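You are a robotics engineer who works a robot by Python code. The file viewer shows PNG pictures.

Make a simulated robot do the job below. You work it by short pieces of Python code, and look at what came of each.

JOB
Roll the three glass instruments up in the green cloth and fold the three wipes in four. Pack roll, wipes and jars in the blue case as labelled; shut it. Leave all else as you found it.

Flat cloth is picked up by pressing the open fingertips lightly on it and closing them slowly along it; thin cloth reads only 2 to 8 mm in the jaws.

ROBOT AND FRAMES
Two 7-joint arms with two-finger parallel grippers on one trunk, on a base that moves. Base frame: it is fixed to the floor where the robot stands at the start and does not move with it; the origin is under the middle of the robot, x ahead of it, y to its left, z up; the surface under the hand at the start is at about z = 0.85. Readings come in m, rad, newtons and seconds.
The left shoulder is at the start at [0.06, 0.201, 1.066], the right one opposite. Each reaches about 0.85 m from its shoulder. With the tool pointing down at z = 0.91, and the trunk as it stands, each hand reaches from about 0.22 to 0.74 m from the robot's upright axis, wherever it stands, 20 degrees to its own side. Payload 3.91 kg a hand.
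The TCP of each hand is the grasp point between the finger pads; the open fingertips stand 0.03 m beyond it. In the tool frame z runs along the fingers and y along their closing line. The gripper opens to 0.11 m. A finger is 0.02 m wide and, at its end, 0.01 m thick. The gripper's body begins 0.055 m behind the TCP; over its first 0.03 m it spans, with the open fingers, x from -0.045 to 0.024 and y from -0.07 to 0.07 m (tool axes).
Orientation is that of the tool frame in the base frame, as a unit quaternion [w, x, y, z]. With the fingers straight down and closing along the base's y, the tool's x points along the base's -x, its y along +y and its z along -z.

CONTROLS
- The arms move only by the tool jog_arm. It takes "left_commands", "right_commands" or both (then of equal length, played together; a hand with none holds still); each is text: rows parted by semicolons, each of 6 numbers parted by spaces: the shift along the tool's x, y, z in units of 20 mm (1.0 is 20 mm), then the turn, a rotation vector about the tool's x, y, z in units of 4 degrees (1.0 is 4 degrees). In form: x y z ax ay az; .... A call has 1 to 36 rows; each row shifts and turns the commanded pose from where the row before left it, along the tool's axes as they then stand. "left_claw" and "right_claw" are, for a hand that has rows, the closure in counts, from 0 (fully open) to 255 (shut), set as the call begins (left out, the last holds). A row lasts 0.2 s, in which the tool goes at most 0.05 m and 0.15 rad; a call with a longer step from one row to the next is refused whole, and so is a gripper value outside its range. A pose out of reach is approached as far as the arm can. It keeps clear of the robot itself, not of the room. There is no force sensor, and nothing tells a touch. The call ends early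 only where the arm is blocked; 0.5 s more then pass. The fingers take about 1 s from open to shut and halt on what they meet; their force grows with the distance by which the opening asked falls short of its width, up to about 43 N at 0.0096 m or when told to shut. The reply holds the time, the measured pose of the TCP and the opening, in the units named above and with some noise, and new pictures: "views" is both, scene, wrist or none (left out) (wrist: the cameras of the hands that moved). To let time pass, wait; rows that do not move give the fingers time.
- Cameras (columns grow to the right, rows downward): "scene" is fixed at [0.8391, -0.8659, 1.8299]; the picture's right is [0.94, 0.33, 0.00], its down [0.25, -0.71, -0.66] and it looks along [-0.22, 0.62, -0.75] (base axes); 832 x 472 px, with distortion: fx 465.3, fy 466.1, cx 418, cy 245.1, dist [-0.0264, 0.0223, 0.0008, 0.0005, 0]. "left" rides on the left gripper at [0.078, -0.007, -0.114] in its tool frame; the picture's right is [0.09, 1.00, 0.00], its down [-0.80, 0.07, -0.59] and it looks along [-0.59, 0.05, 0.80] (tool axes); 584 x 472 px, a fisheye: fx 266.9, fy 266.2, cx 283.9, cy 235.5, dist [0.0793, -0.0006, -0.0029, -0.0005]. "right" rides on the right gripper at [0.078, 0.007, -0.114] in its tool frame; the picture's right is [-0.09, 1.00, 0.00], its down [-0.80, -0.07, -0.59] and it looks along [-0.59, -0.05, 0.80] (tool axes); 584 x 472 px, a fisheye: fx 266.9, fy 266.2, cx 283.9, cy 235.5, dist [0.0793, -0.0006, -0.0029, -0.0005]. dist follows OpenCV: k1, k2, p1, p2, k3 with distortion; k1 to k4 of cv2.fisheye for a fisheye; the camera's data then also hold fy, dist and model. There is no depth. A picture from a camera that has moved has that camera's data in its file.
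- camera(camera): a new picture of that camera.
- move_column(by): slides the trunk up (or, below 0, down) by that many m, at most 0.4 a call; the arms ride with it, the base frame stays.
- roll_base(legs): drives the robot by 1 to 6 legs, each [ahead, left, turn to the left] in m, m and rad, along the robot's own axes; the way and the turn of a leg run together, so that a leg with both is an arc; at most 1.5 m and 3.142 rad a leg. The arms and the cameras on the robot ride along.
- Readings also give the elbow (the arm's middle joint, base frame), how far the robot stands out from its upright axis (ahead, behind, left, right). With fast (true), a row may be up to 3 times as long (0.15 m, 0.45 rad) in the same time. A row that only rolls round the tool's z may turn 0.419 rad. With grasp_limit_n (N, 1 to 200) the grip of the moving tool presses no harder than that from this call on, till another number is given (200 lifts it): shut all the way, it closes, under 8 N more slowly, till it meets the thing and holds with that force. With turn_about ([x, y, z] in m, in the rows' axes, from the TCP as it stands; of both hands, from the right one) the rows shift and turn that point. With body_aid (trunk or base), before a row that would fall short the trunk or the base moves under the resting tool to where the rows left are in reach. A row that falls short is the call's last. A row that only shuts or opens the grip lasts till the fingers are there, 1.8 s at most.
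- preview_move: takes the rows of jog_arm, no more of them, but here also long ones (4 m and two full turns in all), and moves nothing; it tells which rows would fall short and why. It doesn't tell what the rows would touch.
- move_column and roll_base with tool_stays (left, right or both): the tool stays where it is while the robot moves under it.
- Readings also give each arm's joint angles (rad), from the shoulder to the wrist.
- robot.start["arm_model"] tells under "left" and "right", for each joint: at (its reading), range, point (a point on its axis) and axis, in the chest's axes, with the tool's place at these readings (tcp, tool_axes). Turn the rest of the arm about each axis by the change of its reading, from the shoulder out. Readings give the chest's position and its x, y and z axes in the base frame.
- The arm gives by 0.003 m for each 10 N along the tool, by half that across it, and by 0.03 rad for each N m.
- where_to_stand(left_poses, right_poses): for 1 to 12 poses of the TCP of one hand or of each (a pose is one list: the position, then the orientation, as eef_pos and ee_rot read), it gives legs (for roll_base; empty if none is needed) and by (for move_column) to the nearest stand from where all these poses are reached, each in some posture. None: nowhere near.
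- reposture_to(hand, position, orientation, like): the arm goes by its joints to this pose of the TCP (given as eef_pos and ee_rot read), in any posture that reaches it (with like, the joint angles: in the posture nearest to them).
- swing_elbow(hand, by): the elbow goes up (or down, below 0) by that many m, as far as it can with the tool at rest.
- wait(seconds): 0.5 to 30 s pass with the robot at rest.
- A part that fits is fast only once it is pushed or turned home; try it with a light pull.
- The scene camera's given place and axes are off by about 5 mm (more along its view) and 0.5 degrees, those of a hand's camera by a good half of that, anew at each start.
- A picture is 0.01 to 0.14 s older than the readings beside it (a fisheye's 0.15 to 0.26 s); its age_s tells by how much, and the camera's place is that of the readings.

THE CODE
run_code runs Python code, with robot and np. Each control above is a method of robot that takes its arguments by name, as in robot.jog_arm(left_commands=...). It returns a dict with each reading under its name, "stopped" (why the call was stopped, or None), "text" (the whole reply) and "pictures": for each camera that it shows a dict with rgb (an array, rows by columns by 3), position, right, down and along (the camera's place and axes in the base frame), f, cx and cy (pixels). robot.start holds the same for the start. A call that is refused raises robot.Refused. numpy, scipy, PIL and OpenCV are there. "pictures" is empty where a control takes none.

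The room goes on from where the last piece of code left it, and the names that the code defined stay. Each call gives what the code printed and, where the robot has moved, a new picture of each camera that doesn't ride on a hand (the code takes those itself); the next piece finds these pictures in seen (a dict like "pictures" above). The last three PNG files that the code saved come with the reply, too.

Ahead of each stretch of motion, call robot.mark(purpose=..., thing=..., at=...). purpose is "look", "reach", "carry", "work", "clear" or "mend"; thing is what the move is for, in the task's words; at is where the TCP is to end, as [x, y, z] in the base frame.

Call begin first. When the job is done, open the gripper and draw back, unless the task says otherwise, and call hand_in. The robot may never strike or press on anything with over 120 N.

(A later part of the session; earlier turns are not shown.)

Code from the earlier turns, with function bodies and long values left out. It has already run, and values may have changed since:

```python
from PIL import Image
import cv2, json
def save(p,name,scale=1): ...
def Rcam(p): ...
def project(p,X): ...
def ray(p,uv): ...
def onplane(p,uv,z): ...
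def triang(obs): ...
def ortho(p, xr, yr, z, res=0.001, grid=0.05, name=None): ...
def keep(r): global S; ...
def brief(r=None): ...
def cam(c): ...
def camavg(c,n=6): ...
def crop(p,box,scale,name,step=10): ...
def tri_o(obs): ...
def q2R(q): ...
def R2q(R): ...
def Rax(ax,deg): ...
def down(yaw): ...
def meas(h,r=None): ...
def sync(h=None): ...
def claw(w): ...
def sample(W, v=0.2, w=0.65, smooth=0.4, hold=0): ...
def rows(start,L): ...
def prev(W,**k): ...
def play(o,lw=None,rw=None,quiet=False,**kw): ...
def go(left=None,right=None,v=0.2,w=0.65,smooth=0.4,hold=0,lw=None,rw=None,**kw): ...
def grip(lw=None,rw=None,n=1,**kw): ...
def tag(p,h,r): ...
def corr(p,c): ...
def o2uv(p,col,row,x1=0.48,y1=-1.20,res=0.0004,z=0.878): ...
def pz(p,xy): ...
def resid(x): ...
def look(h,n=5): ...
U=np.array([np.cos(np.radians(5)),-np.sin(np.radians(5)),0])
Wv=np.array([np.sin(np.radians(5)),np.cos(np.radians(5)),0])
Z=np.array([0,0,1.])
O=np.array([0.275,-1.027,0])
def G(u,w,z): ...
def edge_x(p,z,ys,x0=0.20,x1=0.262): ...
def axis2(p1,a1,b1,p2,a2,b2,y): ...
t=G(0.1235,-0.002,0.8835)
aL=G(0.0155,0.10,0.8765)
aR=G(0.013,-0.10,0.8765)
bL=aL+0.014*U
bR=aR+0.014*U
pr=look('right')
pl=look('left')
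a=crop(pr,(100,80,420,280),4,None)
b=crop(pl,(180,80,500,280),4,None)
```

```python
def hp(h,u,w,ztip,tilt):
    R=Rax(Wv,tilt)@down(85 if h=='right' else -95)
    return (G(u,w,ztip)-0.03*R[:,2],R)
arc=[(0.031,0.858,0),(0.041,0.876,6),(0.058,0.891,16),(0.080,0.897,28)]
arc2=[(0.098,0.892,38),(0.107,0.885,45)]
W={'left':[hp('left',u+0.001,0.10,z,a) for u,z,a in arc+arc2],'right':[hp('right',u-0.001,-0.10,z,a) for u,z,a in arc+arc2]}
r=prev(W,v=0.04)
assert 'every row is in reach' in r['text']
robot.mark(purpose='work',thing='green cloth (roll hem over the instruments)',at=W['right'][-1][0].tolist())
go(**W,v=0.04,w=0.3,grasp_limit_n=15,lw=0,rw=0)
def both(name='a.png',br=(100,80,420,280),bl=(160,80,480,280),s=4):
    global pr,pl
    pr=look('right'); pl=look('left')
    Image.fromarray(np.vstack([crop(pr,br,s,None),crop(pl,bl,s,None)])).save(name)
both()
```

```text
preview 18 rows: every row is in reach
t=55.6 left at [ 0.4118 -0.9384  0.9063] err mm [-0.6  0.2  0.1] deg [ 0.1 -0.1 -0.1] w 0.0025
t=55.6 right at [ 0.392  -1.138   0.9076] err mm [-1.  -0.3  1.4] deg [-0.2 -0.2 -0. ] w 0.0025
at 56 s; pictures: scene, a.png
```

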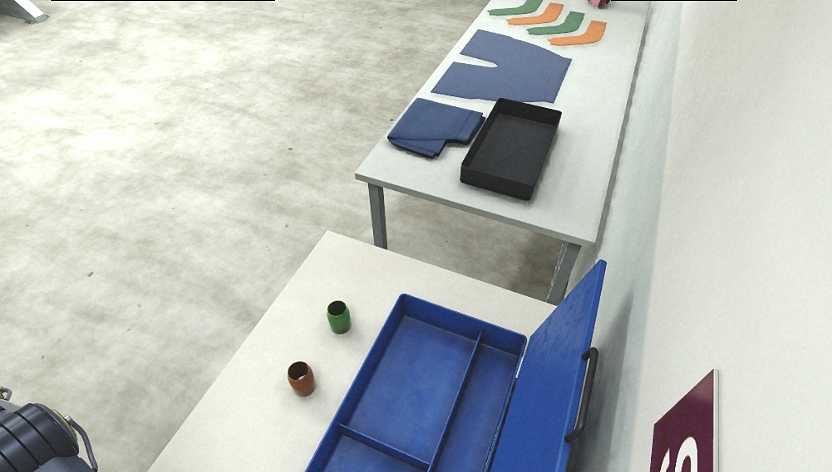

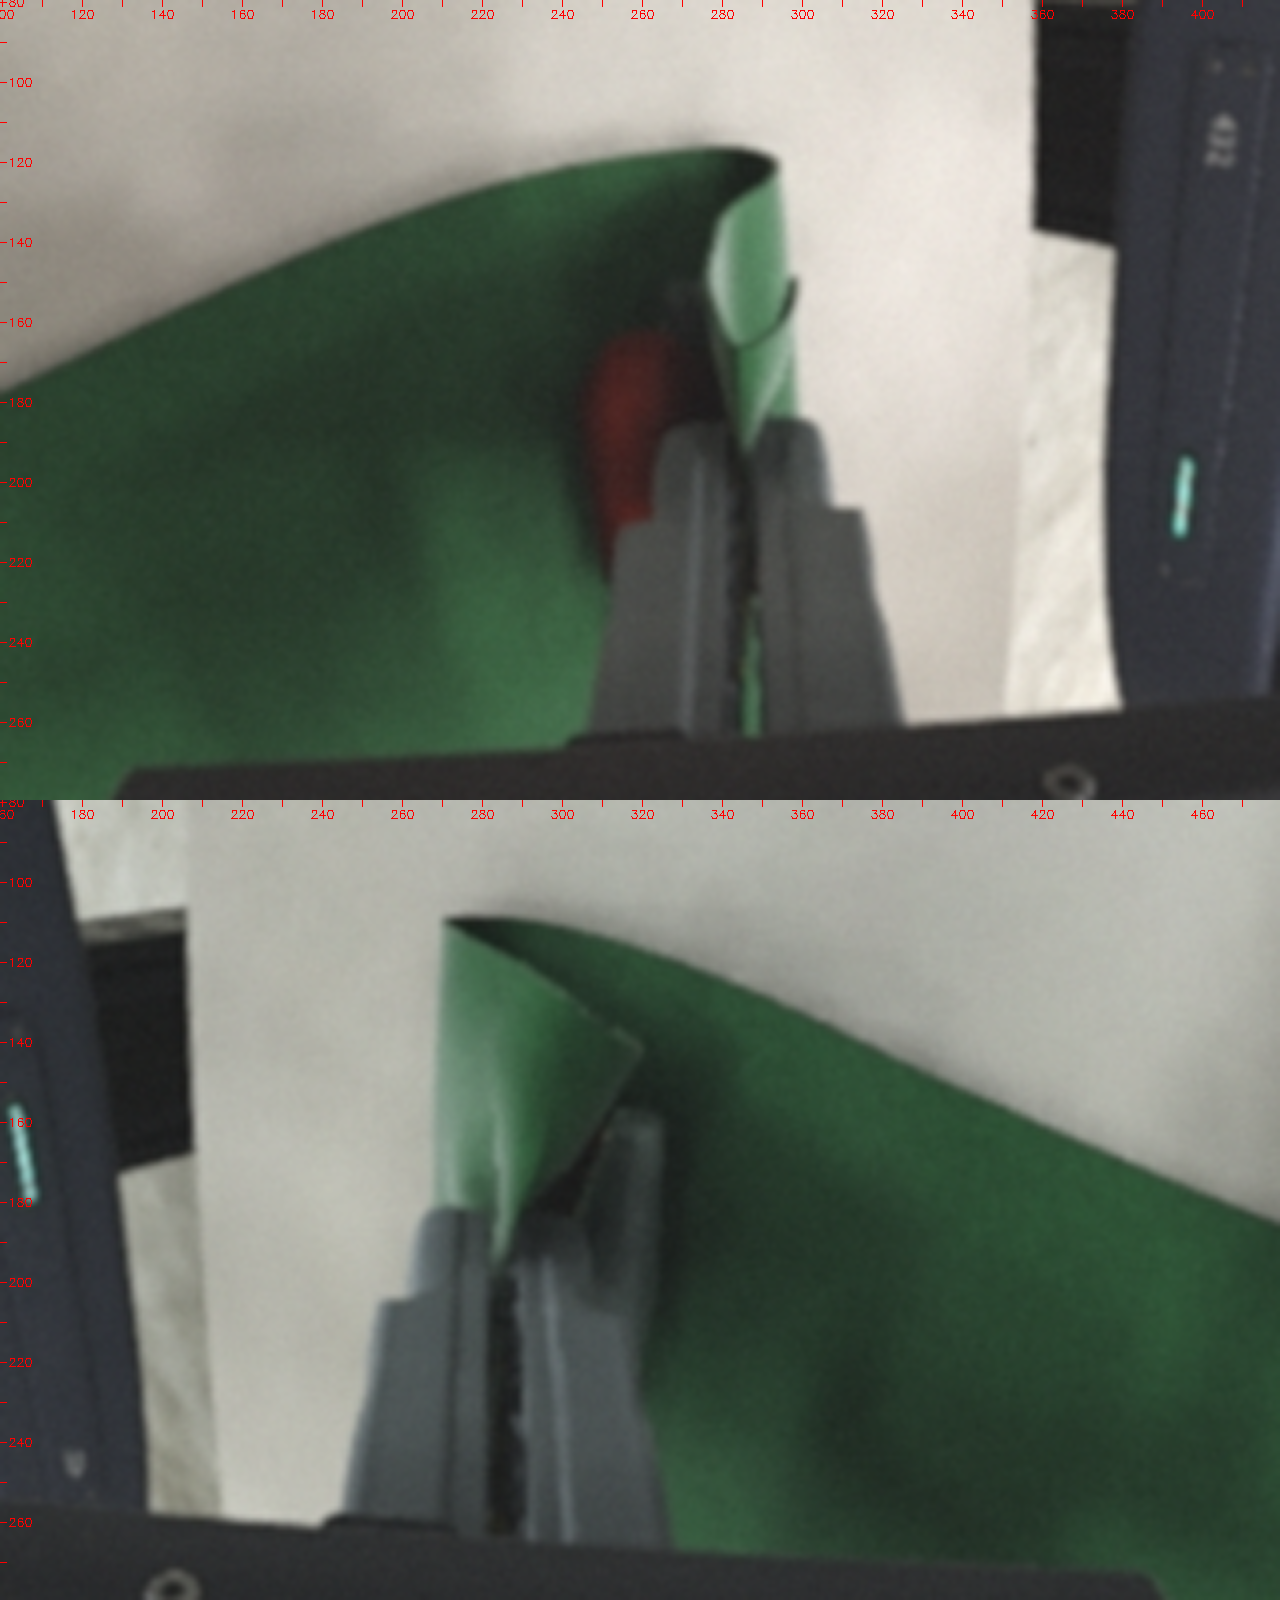

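```python
def uw(X): 
    X=np.atleast_2d(X); return np.round(np.stack([(X-O)@U,(X-O)@Wv,X[:,2]],1),4)
print('bulb end',uw(onplane(pr,[(257,165)],0.863)),'bulb far side',uw(onplane(pr,[(245,195)],0.863)))
print('pip tip',uw(onplane(pl,[(319,158)],0.860)))
print('fold R',uw(onplane(pr,[(294,121)],0.861)),'fold L',uw(onplane(pl,[(271,109)],0.861)))
def ortho_uw(p,ur,wr,z,res=0.0004,grid=0.02):
    us=np.arange(ur[1],ur[0],-res); ws=np.arange(wr[1],wr[0],-res)
    Wg,Ug=np.meshgrid(ws,us)
    X=O+Ug.ravel()[:,None]*U+Wg.ravel()[:,None]*Wv+z*Z
    uv=project(p,X).astype(np.float32)
    im=np.ascontiguousarray(cv2.remap(p['rgb'],uv[:,0].reshape(Ug.shape),uv[:,1].reshape(Ug.shape),cv2.INTER_CUBIC))
    ov=im.copy()
    gu=np.arange(np.ceil(ur[0]/grid)*grid,ur[1],grid); gw=np.arange(np.ceil(wr[0]/grid)*grid,wr[1],grid)
    for g in gu: r=int(round((ur[1]-g)/res)); cv2.line(ov,(0,r),(im.shape[1],r),(255,0,255),1)
    for g in gw: c=int(round((wr[1]-g)/res)); cv2.line(ov,(c,0),(c,im.shape[0]),(255,0,255),1)
    im=cv2.addWeighted(im,0.8,ov,0.2,0)
    for g in gu: r=int(round((ur[1]-g)/res)); cv2.putText(im,'%.2f'%g,(2,r-2),0,0.4,(255,0,0),1)
    for g in gw: c=int(round((wr[1]-g)/res)); cv2.putText(im,'%.2f'%g,(c-18,11),0,0.36,(255,0,0),1)
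    return im
def gam(p,g=0.6):
    q=dict(p); q['rgb']=(255*(p['rgb']/255.)**g).astype(np.uint8); return q
def both_uw(z,ur=(0,0.3),name='b.png',res=0.0003):
    Image.fromarray(np.hstack([ortho_uw(gam(pl),ur,(0,0.2),z,res),ortho_uw(gam(pr),ur,(-0.2,0),z,res)])).save(name)
both_uw(0.851)
Image.fromarray(np.hstack([crop(gam(pl),(230,95,360,225),6,None),crop(gam(pr),(210,95,340,225),6,None)])).save('a.png')
```

```text
bulb end [[ 0.1063 -0.1191  0.863 ]] bulb far side [[ 0.1194 -0.103   0.863 ]]
pip tip [[0.1113 0.123  0.86  ]]
fold R [[ 0.0674 -0.1391  0.861 ]] fold L [[0.0663 0.1448 0.861 ]]
at 56 s; pictures: b.png, a.png
```

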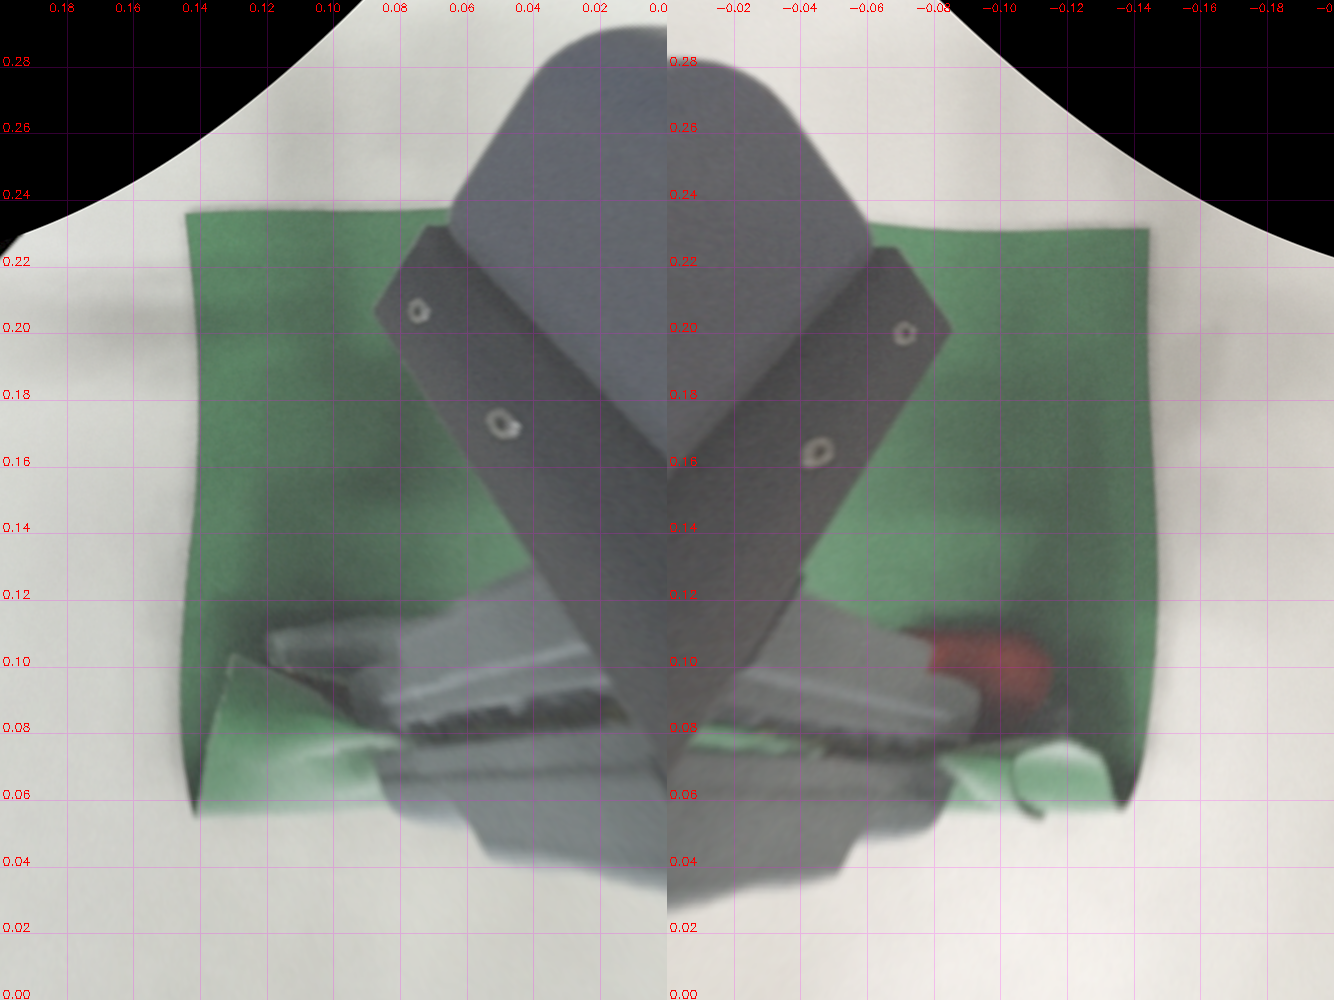

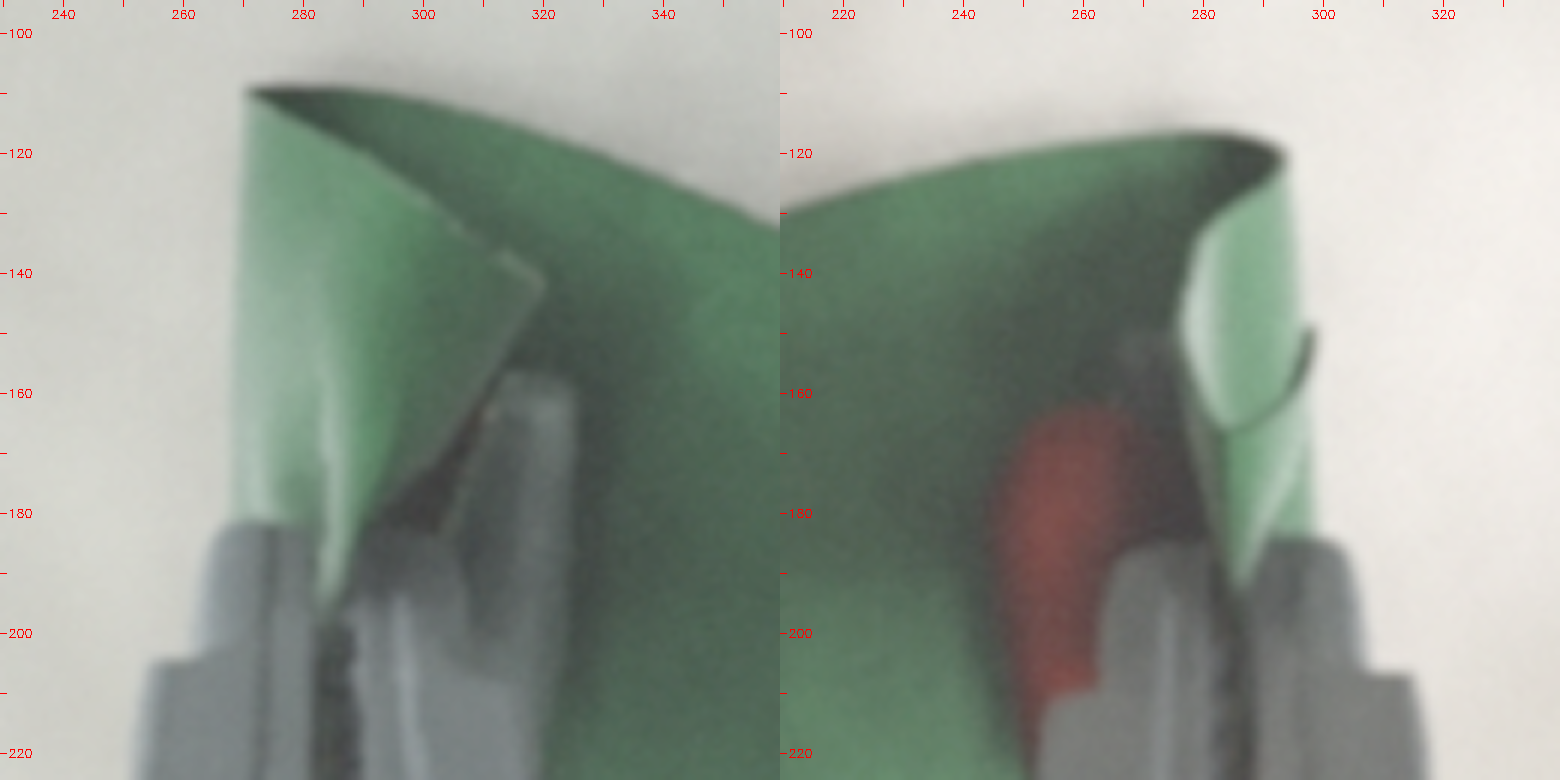

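```python
def hh(L,dl=0.001,dr=-0.001,w=0.10): return {'left':[hp('left',u+dl,w,z,a) for u,z,a in L],'right':[hp('right',u+dr,-w,z,a) for u,z,a in L]}
robot.mark(purpose='work',thing='green cloth (stroke hem down over the instruments)',at=hh([(0.15,0.878,35)])['right'][0][0].tolist())
go(**hh([(0.104,0.889,45)]),v=0.02,smooth=0.2,lw=0.014,rw=0.014,hold=2,quiet=True)
go(**hh([(0.122,0.886,45),(0.138,0.879,42),(0.152,0.875,36),(0.175,0.895,20)]),v=0.035,w=0.3)
both(s=4)
both_uw(0.851)
```

```text
t=59.9 left at [ 0.4696 -0.9438  0.9238] err mm [ 0.3 -0.2  0.6] deg [ 0.   0.1 -0. ] w 0.0135
t=59.9 right at [ 0.4498 -1.1427  0.9242] err mm [-0. -0.  1.] deg [-0.1  0.1 -0.2] w 0.0135
at 60 s; pictures: scene, a.png, b.png
```

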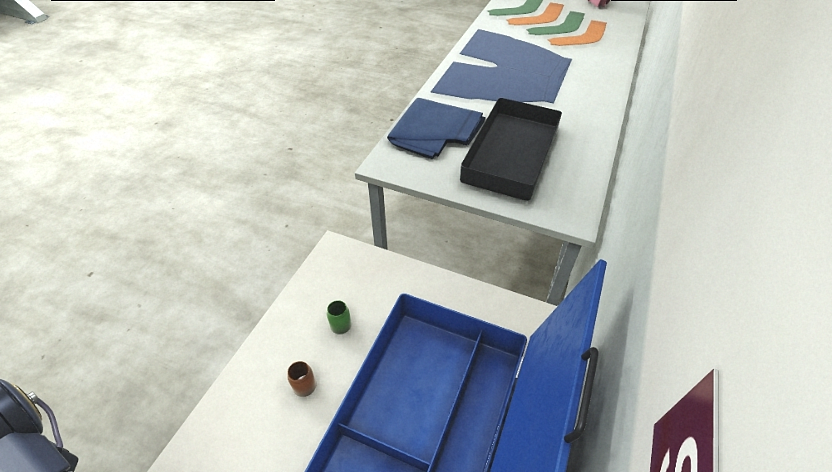

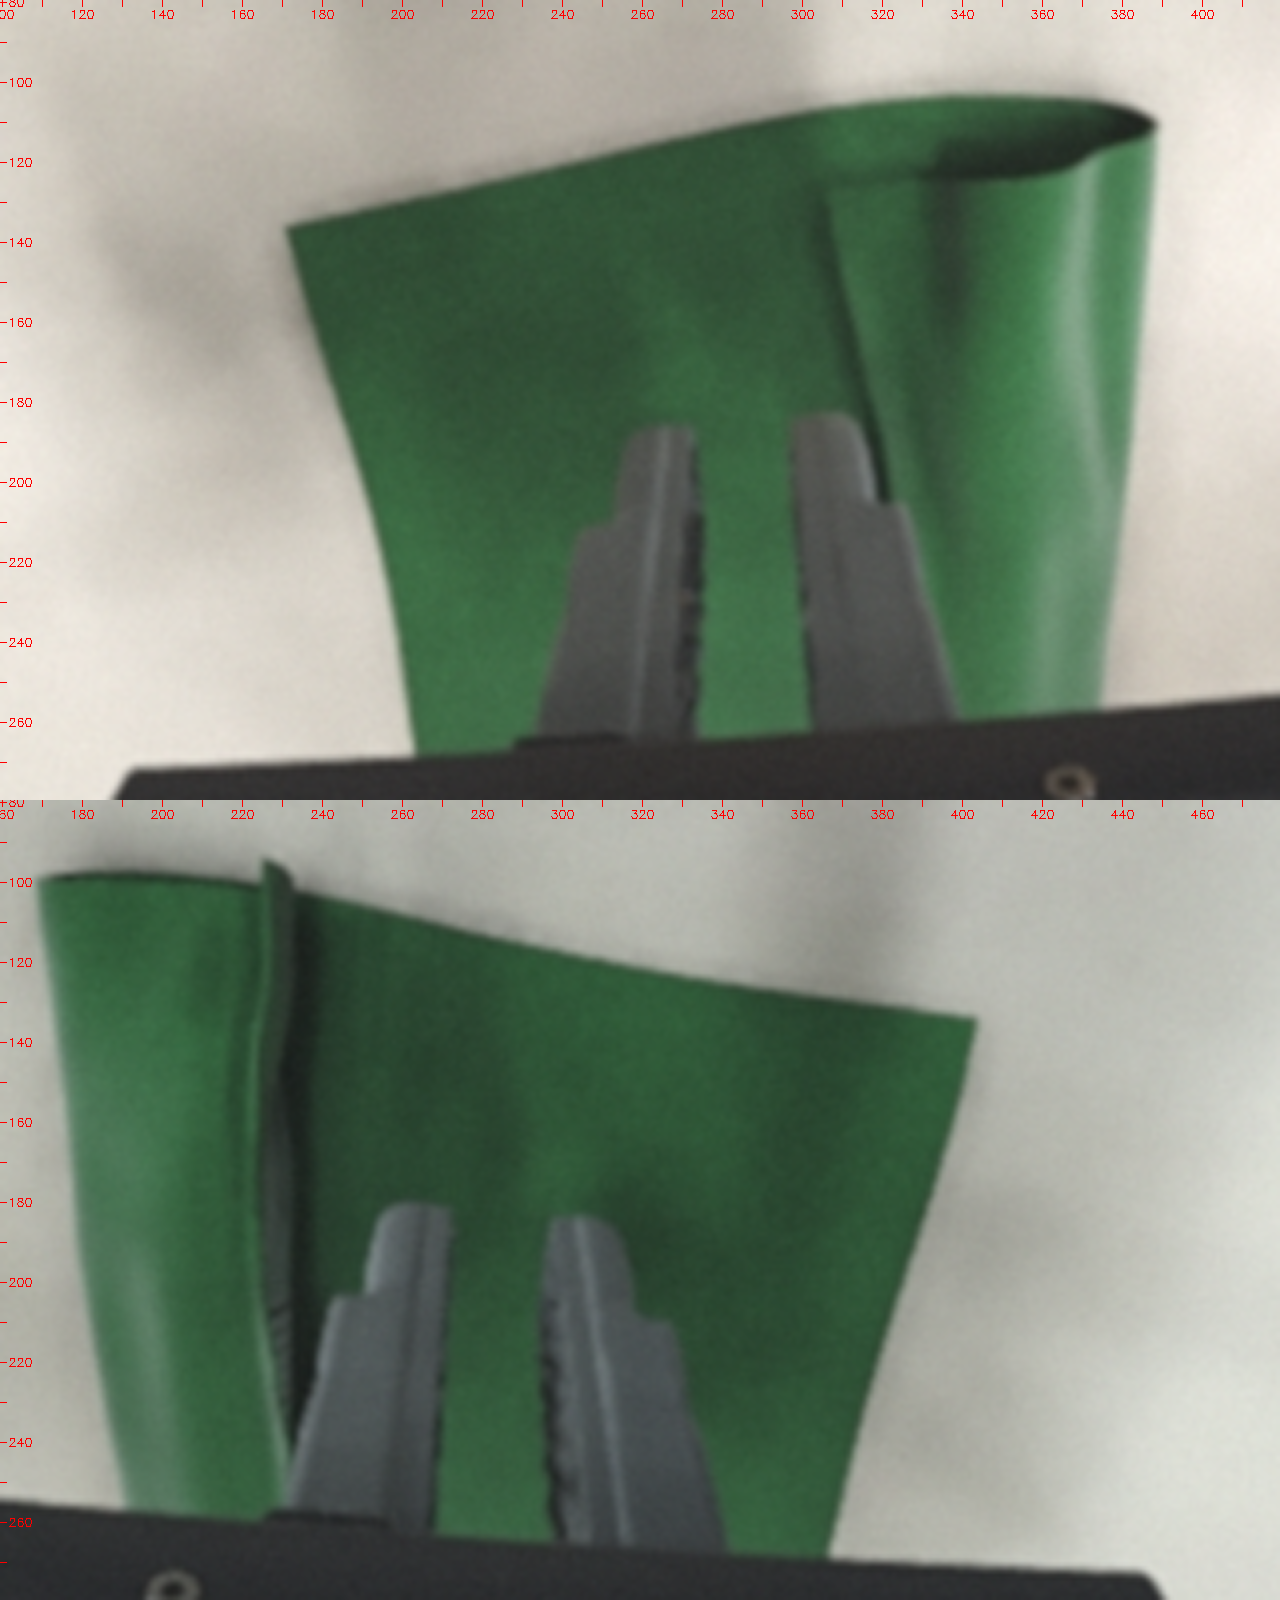

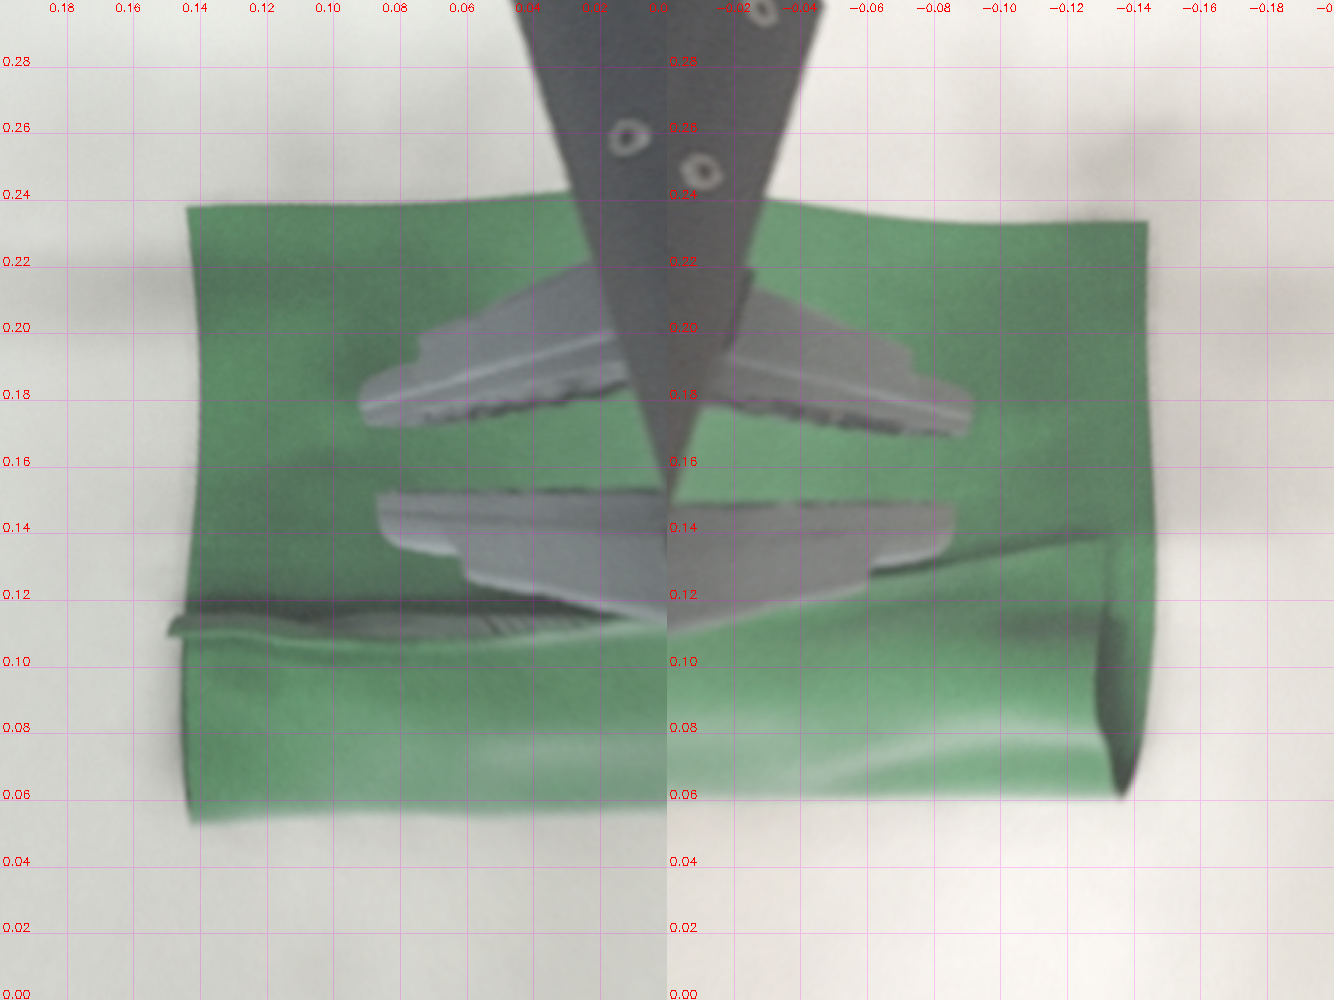

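```python
def corner_pose(u,z,tilt,w):  # u,z of the far finger's outer tip edge
    a=np.radians(tilt); d=0.0068+0.010
    return hp('left',u-d*np.cos(a),w,z+d*np.sin(a),tilt)
st=[corner_pose(0.112,0.895,32,0.085),corner_pose(0.102,0.878,35,0.08),corner_pose(0.118,0.8755,35,0.08),corner_pose(0.129,0.869,35,0.08),corner_pose(0.135,0.860,35,0.08)]
robot.mark(purpose='work',thing='green cloth (smooth the hem down)',at=st[-1][0].tolist())
go(left=st,v=[0.1,0.05,0.03,0.03,0.03],w=0.4,smooth=0.2,quiet=True)
fL=hp('left',0.2235,0.10,0.868,0); fR=hp('right',0.219,-0.10,0.868,0)
robot.mark(purpose='reach',thing='green cloth (far hem)',at=(fR[0]-[0,0,0.02]).tolist())
go(left=[hp('left',0.16,0.088,0.885,22),fL],right=[hp('right',0.19,-0.10,0.885,14),fR],v=0.08,w=0.5,lw=0.042,rw=0.042)
both(br=(150,80,470,280),bl=(110,80,430,280))
both_uw(0.851)
```

```text
t=65.2 left at [ 0.5066 -0.9463  0.8988] err mm [0.2 0.6 0.8] deg [-0.1  0.1 -0.2] w 0.0415
t=65.2 right at [ 0.4846 -1.146   0.8996] err mm [ 0.1 -0.3  1.6] deg [0.1 0.1 0.1] w 0.0415
at 65 s; pictures: scene, a.png, b.png
```

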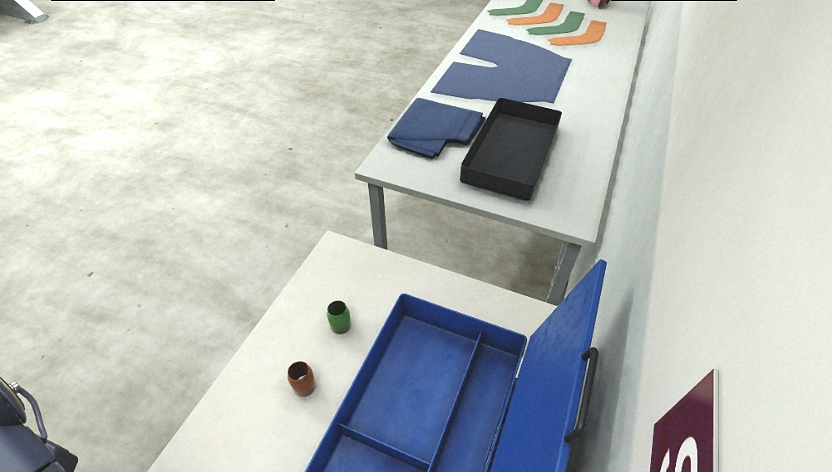

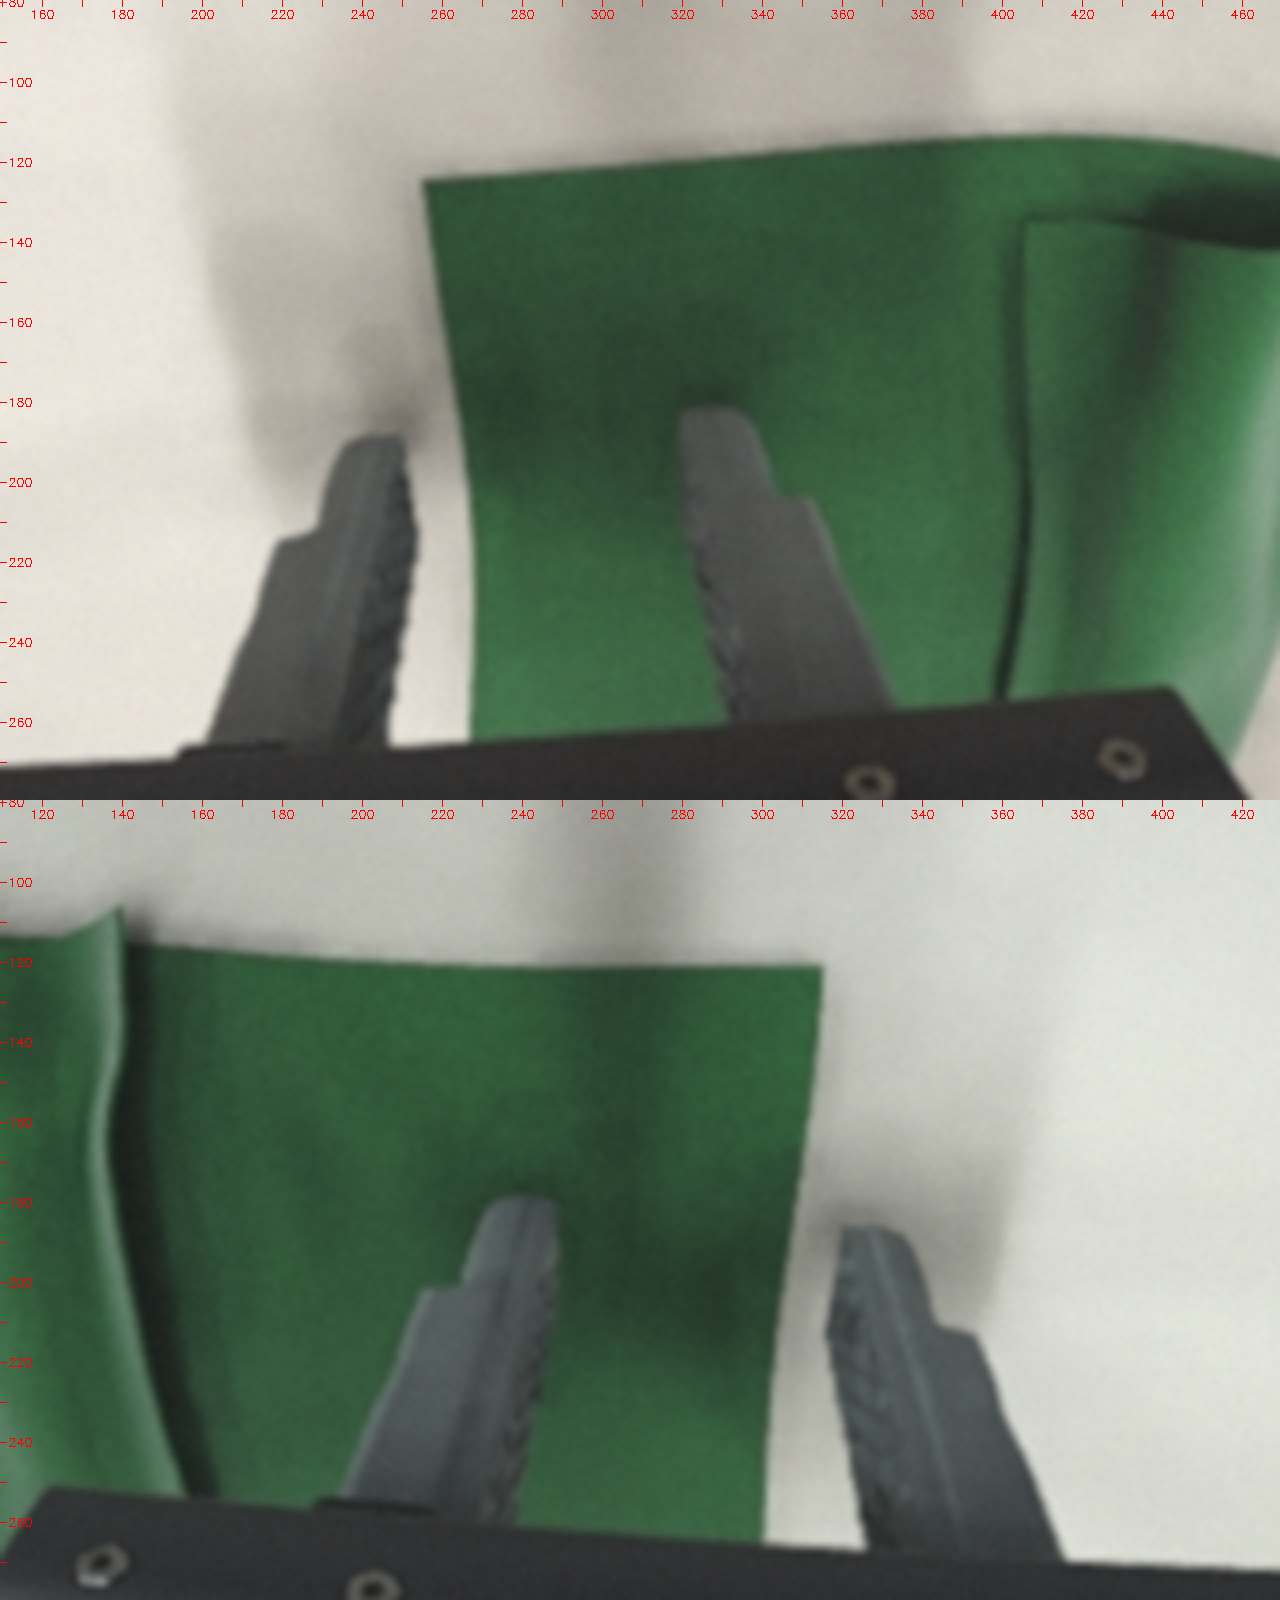

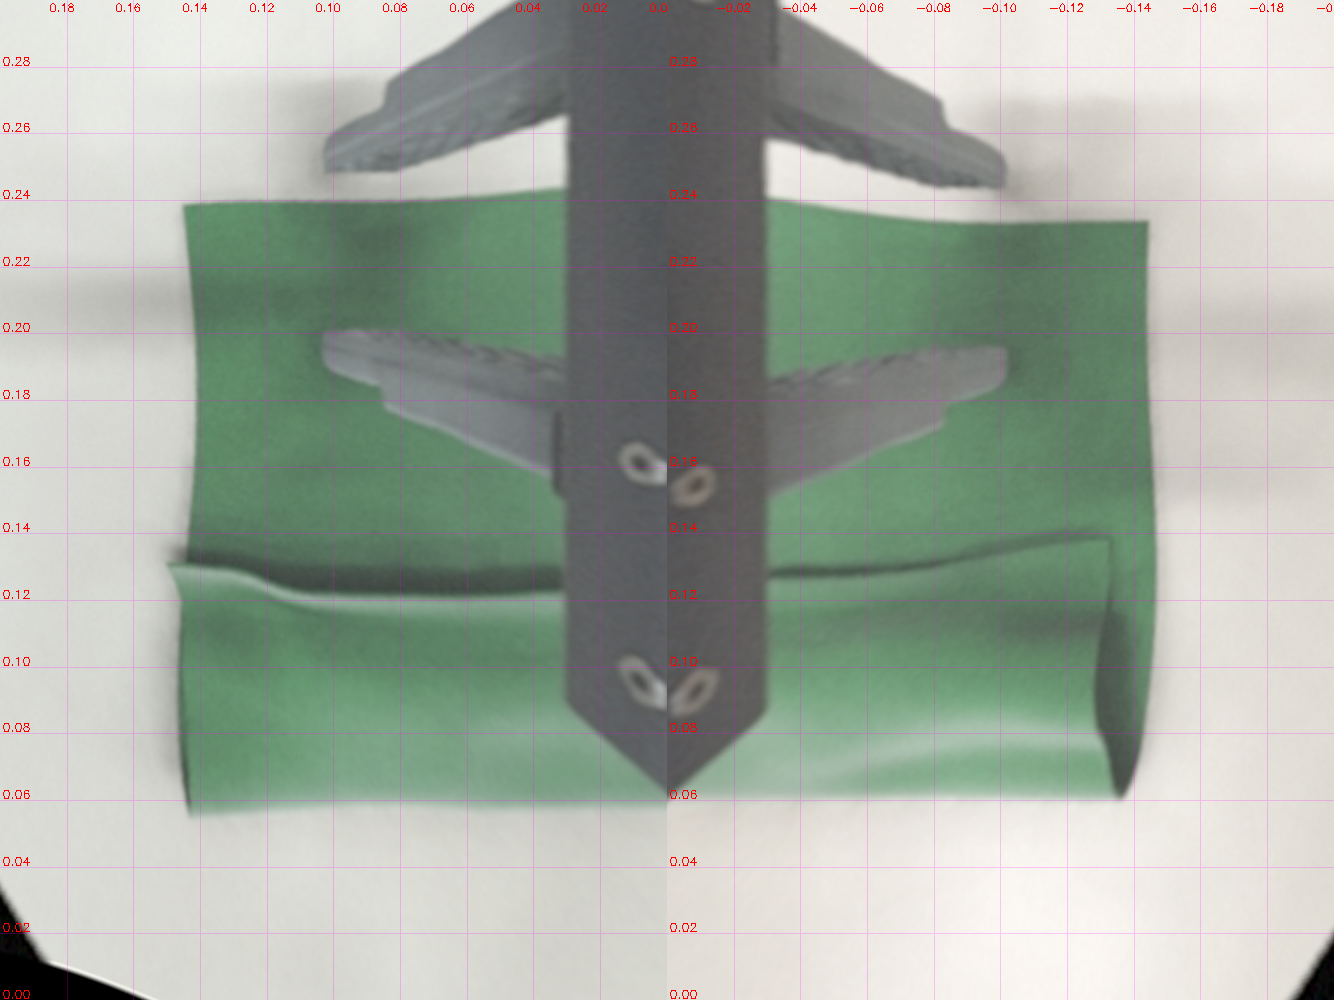

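```python
fL=hp('left',0.2235,0.10,0.848,0); fR=hp('right',0.218,-0.10,0.8473,0)
go(left=[fL],right=[fR],v=0.04,smooth=0.2)
robot.mark(purpose='work',thing='green cloth (pinch far hem)',at=fR[0].tolist())
grip(lw=0,rw=0,grasp_limit_n=7.9)
both(br=(180,80,500,280),bl=(80,80,400,280))
both_uw(0.851)
```

```text
t=66.2 left at [ 0.5064 -0.947   0.8812] err mm [ 0.  -0.1  3.2] deg [-0.1  0.1 -0.2] w 0.0415
t=66.2 right at [ 0.4832 -1.1458  0.8806] err mm [-0.3 -0.2  3.3] deg [0.1 0.1 0.1] w 0.0415
t=69.6 left at [ 0.506  -0.947   0.8813] err mm [-0.4 -0.1  3.3] deg [-0.2  0.  -0.1] w 0.0083
t=69.6 right at [ 0.4833 -1.1454  0.8806] err mm [-0.2  0.2  3.3] deg [0.2 0.1 0.1] w 0.0097
at 70 s; pictures: scene, a.png, b.png
```

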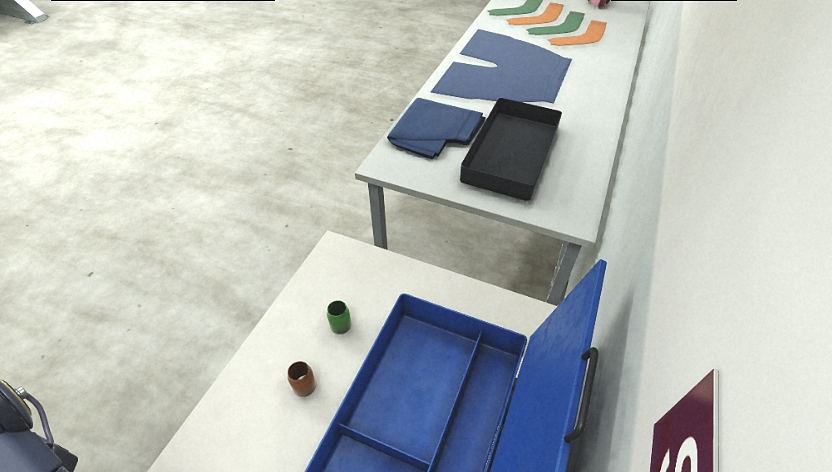

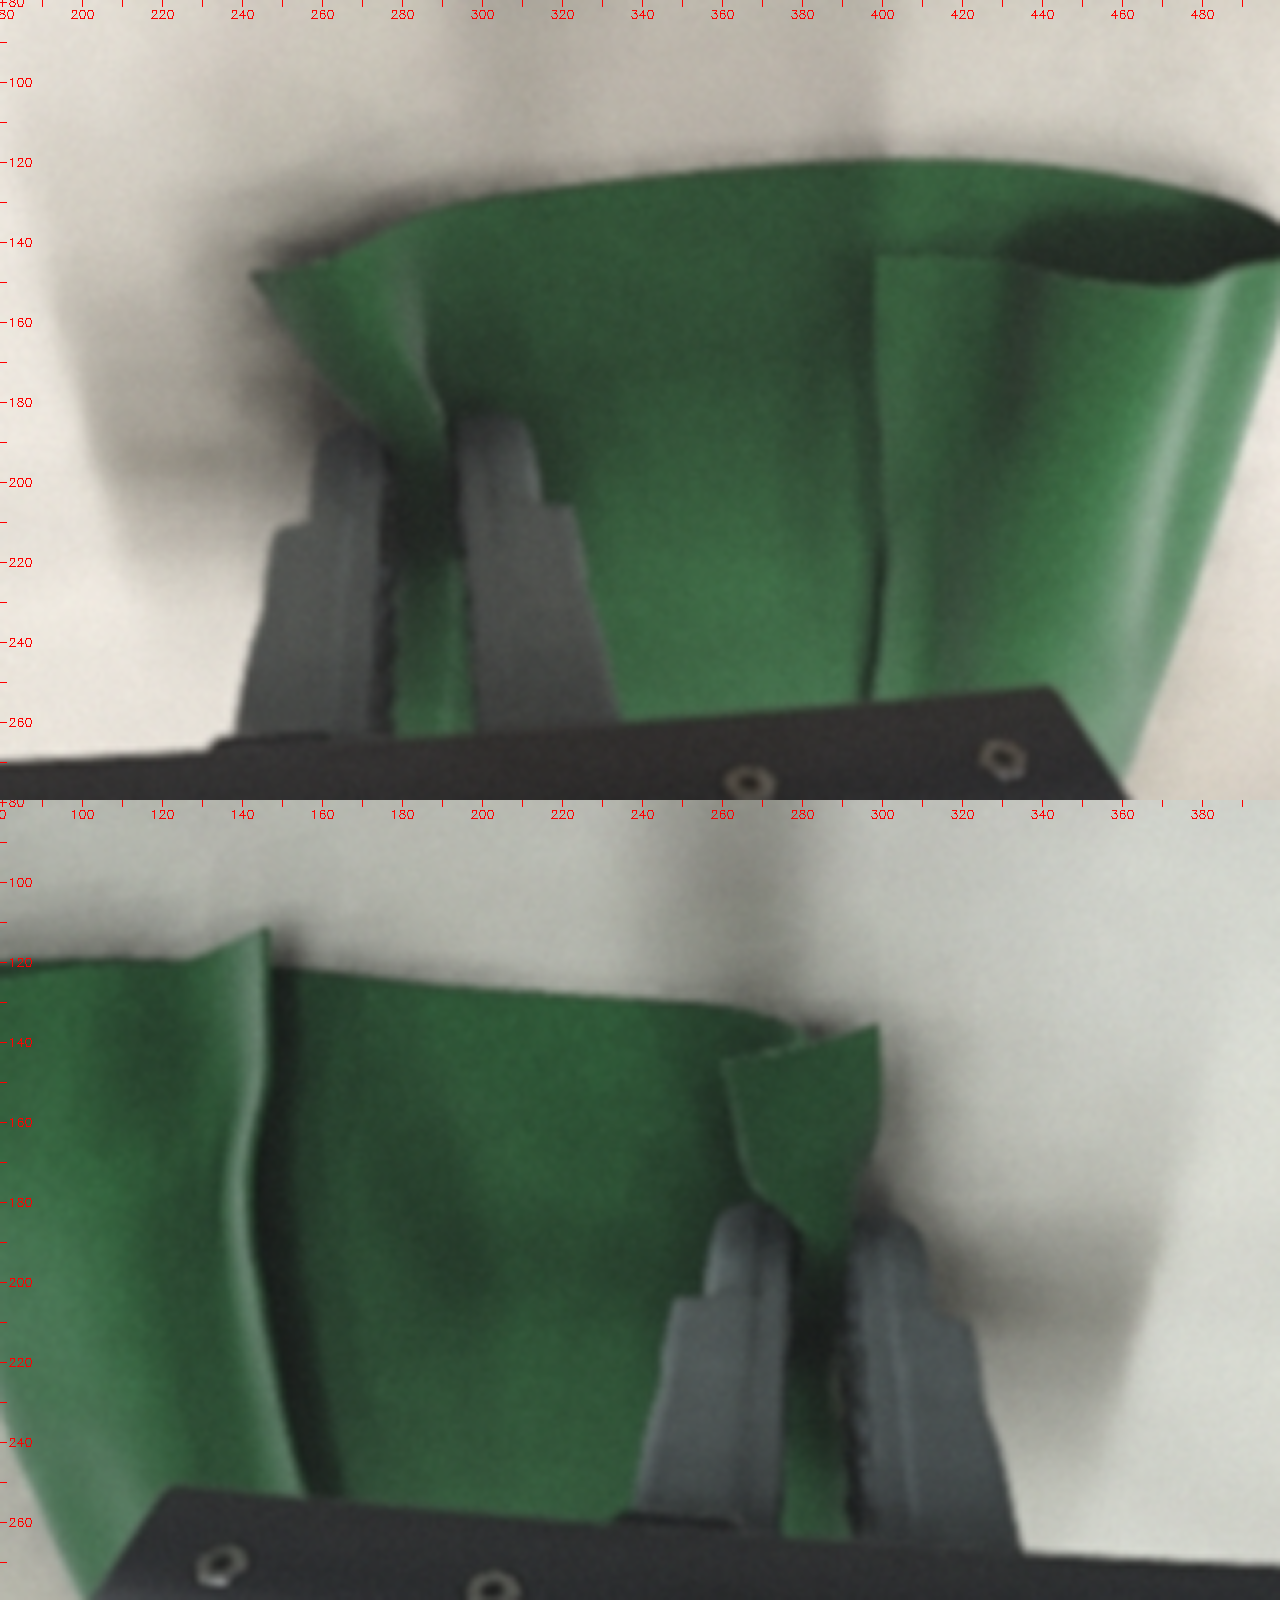

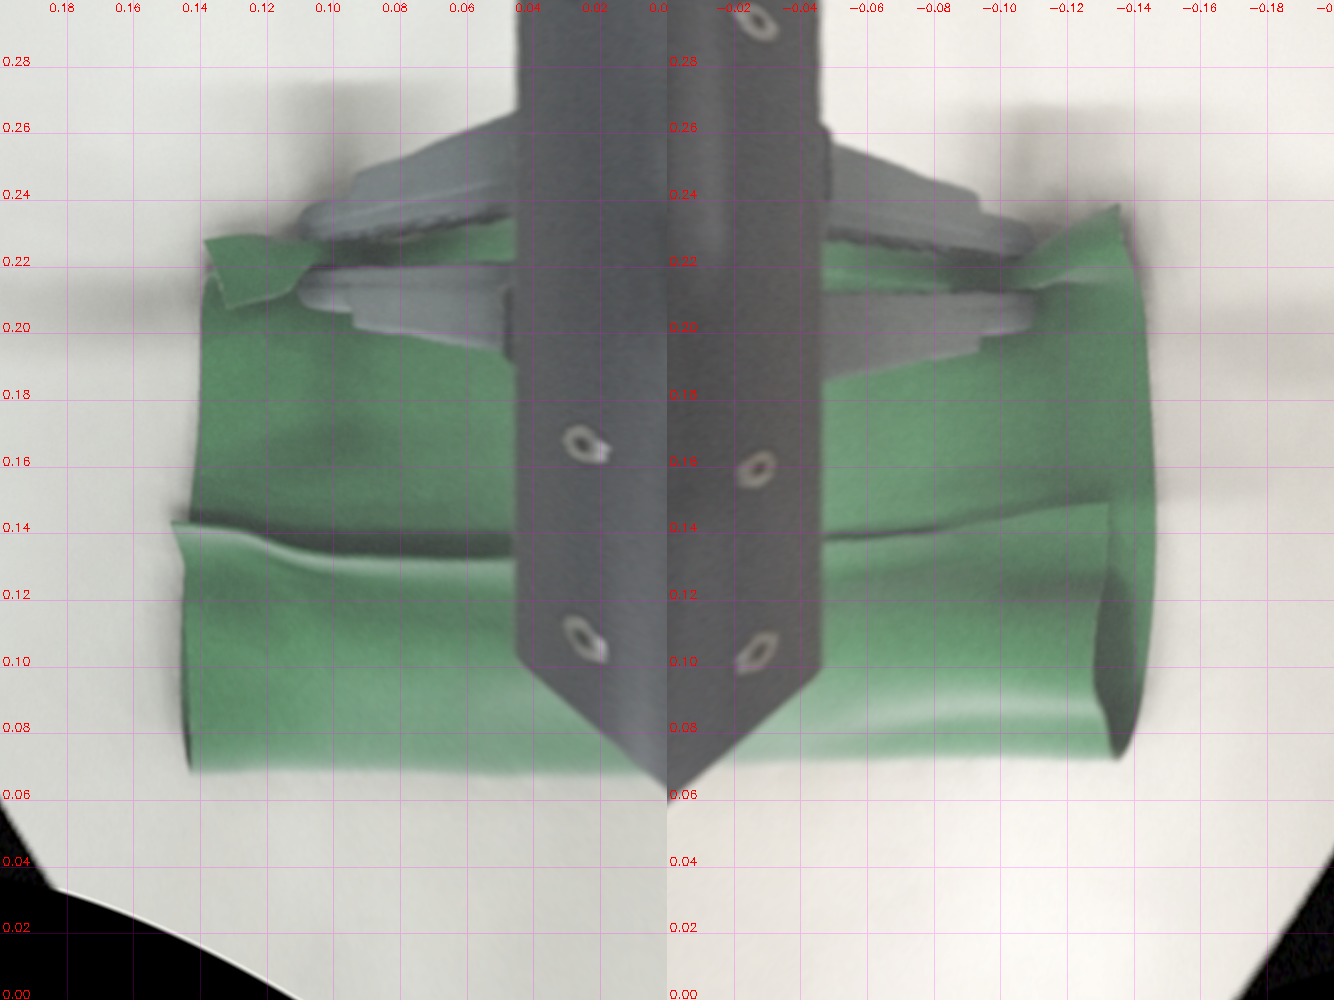

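```python
grip(lw=0,rw=0,grasp_limit_n=18)
arc=[(0.217,0.862,0),(0.203,0.895,-4),(0.175,0.922,-10),(0.138,0.932,-17),(0.105,0.924,-24),(0.083,0.906,-30),(0.073,0.888,-35)]
W=hh(arc,dl=0.002,dr=-0.002)
r=prev(W,v=0.06)
```

```text
t=70.5 left at [ 0.506  -0.947   0.8813] err mm [-0.4 -0.1  3.3] deg [-0.2  0.  -0.1] w 0.0083
t=70.5 right at [ 0.483  -1.1452  0.8806] err mm [-0.5  0.4  3.3] deg [-0.1  0.1  0.1] w 0.0083
preview 21 rows: every row is in reach
at 71 s; pictures: scene
```

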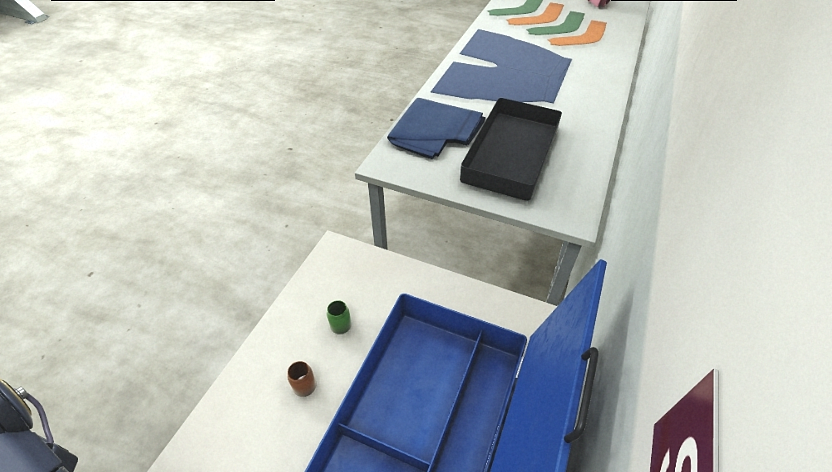

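```python
robot.mark(purpose='work',thing='green cloth (wind the free end round the bundle)',at=W['right'][-1][0].tolist())
go(**W,v=0.06,w=0.3)
both(br=(130,70,450,270),bl=(130,70,450,270))
both_uw(0.862)
print(S['text'])
```

```text
t=75.4 left at [ 0.3403 -0.9313  0.913 ] err mm [-1.   1.1  0.4] deg [ 0.  -0.2 -0.2] w 0.0025
t=75.4 right at [ 0.3188 -1.1315  0.9136] err mm [-1.1 -0.2  1. ] deg [0.1 0.1 0.3] w 0.008
clock: 75.4
left_eef_pos: [0.3403, -0.9313, 0.913]
left_ee_rot: [0.223, 0.704, 0.643, 0.204]
left_gripper_width: 0.0025
left_joint angles: [-1.278, 0.922, -1.115, 2.449, -0.691, -0.384, -0.449]
left_elbow: [0.086, -1.015, 1.346]
right_eef_pos: [0.3188, -1.1315, 0.9136]
right_ee_rot: [0.204, -0.646, 0.702, -0.22]
right_gripper_width: 0.008
right_joint angles: [-0.681, 0.595, -0.122, 2.407, -1.934, 0.583, 0.848]
right_elbow: [0.148, -1.232, 1.369]
left joints allow a turn about the tool's z of: [1.571, -5.411]
right joints allow a turn about the tool's z of: [2.269, -2.443]
trunk travel left (down, up): [-0.51, 0.08]
robot x, y, heading: [-0.0527, -1.0374, -0.039]
stands out: [0.42, 0.29, 0.29, 0.3]
chest position: [-0.0513, -1.0393, 1.0655]
chest axes: [[0.9993, -0.0376, -0.0014], [0.0376, 0.9993, 0.0002], [0.0013, -0.0002, 1.0]]
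at 75 s; pictures: scene, a.png, b.png
```

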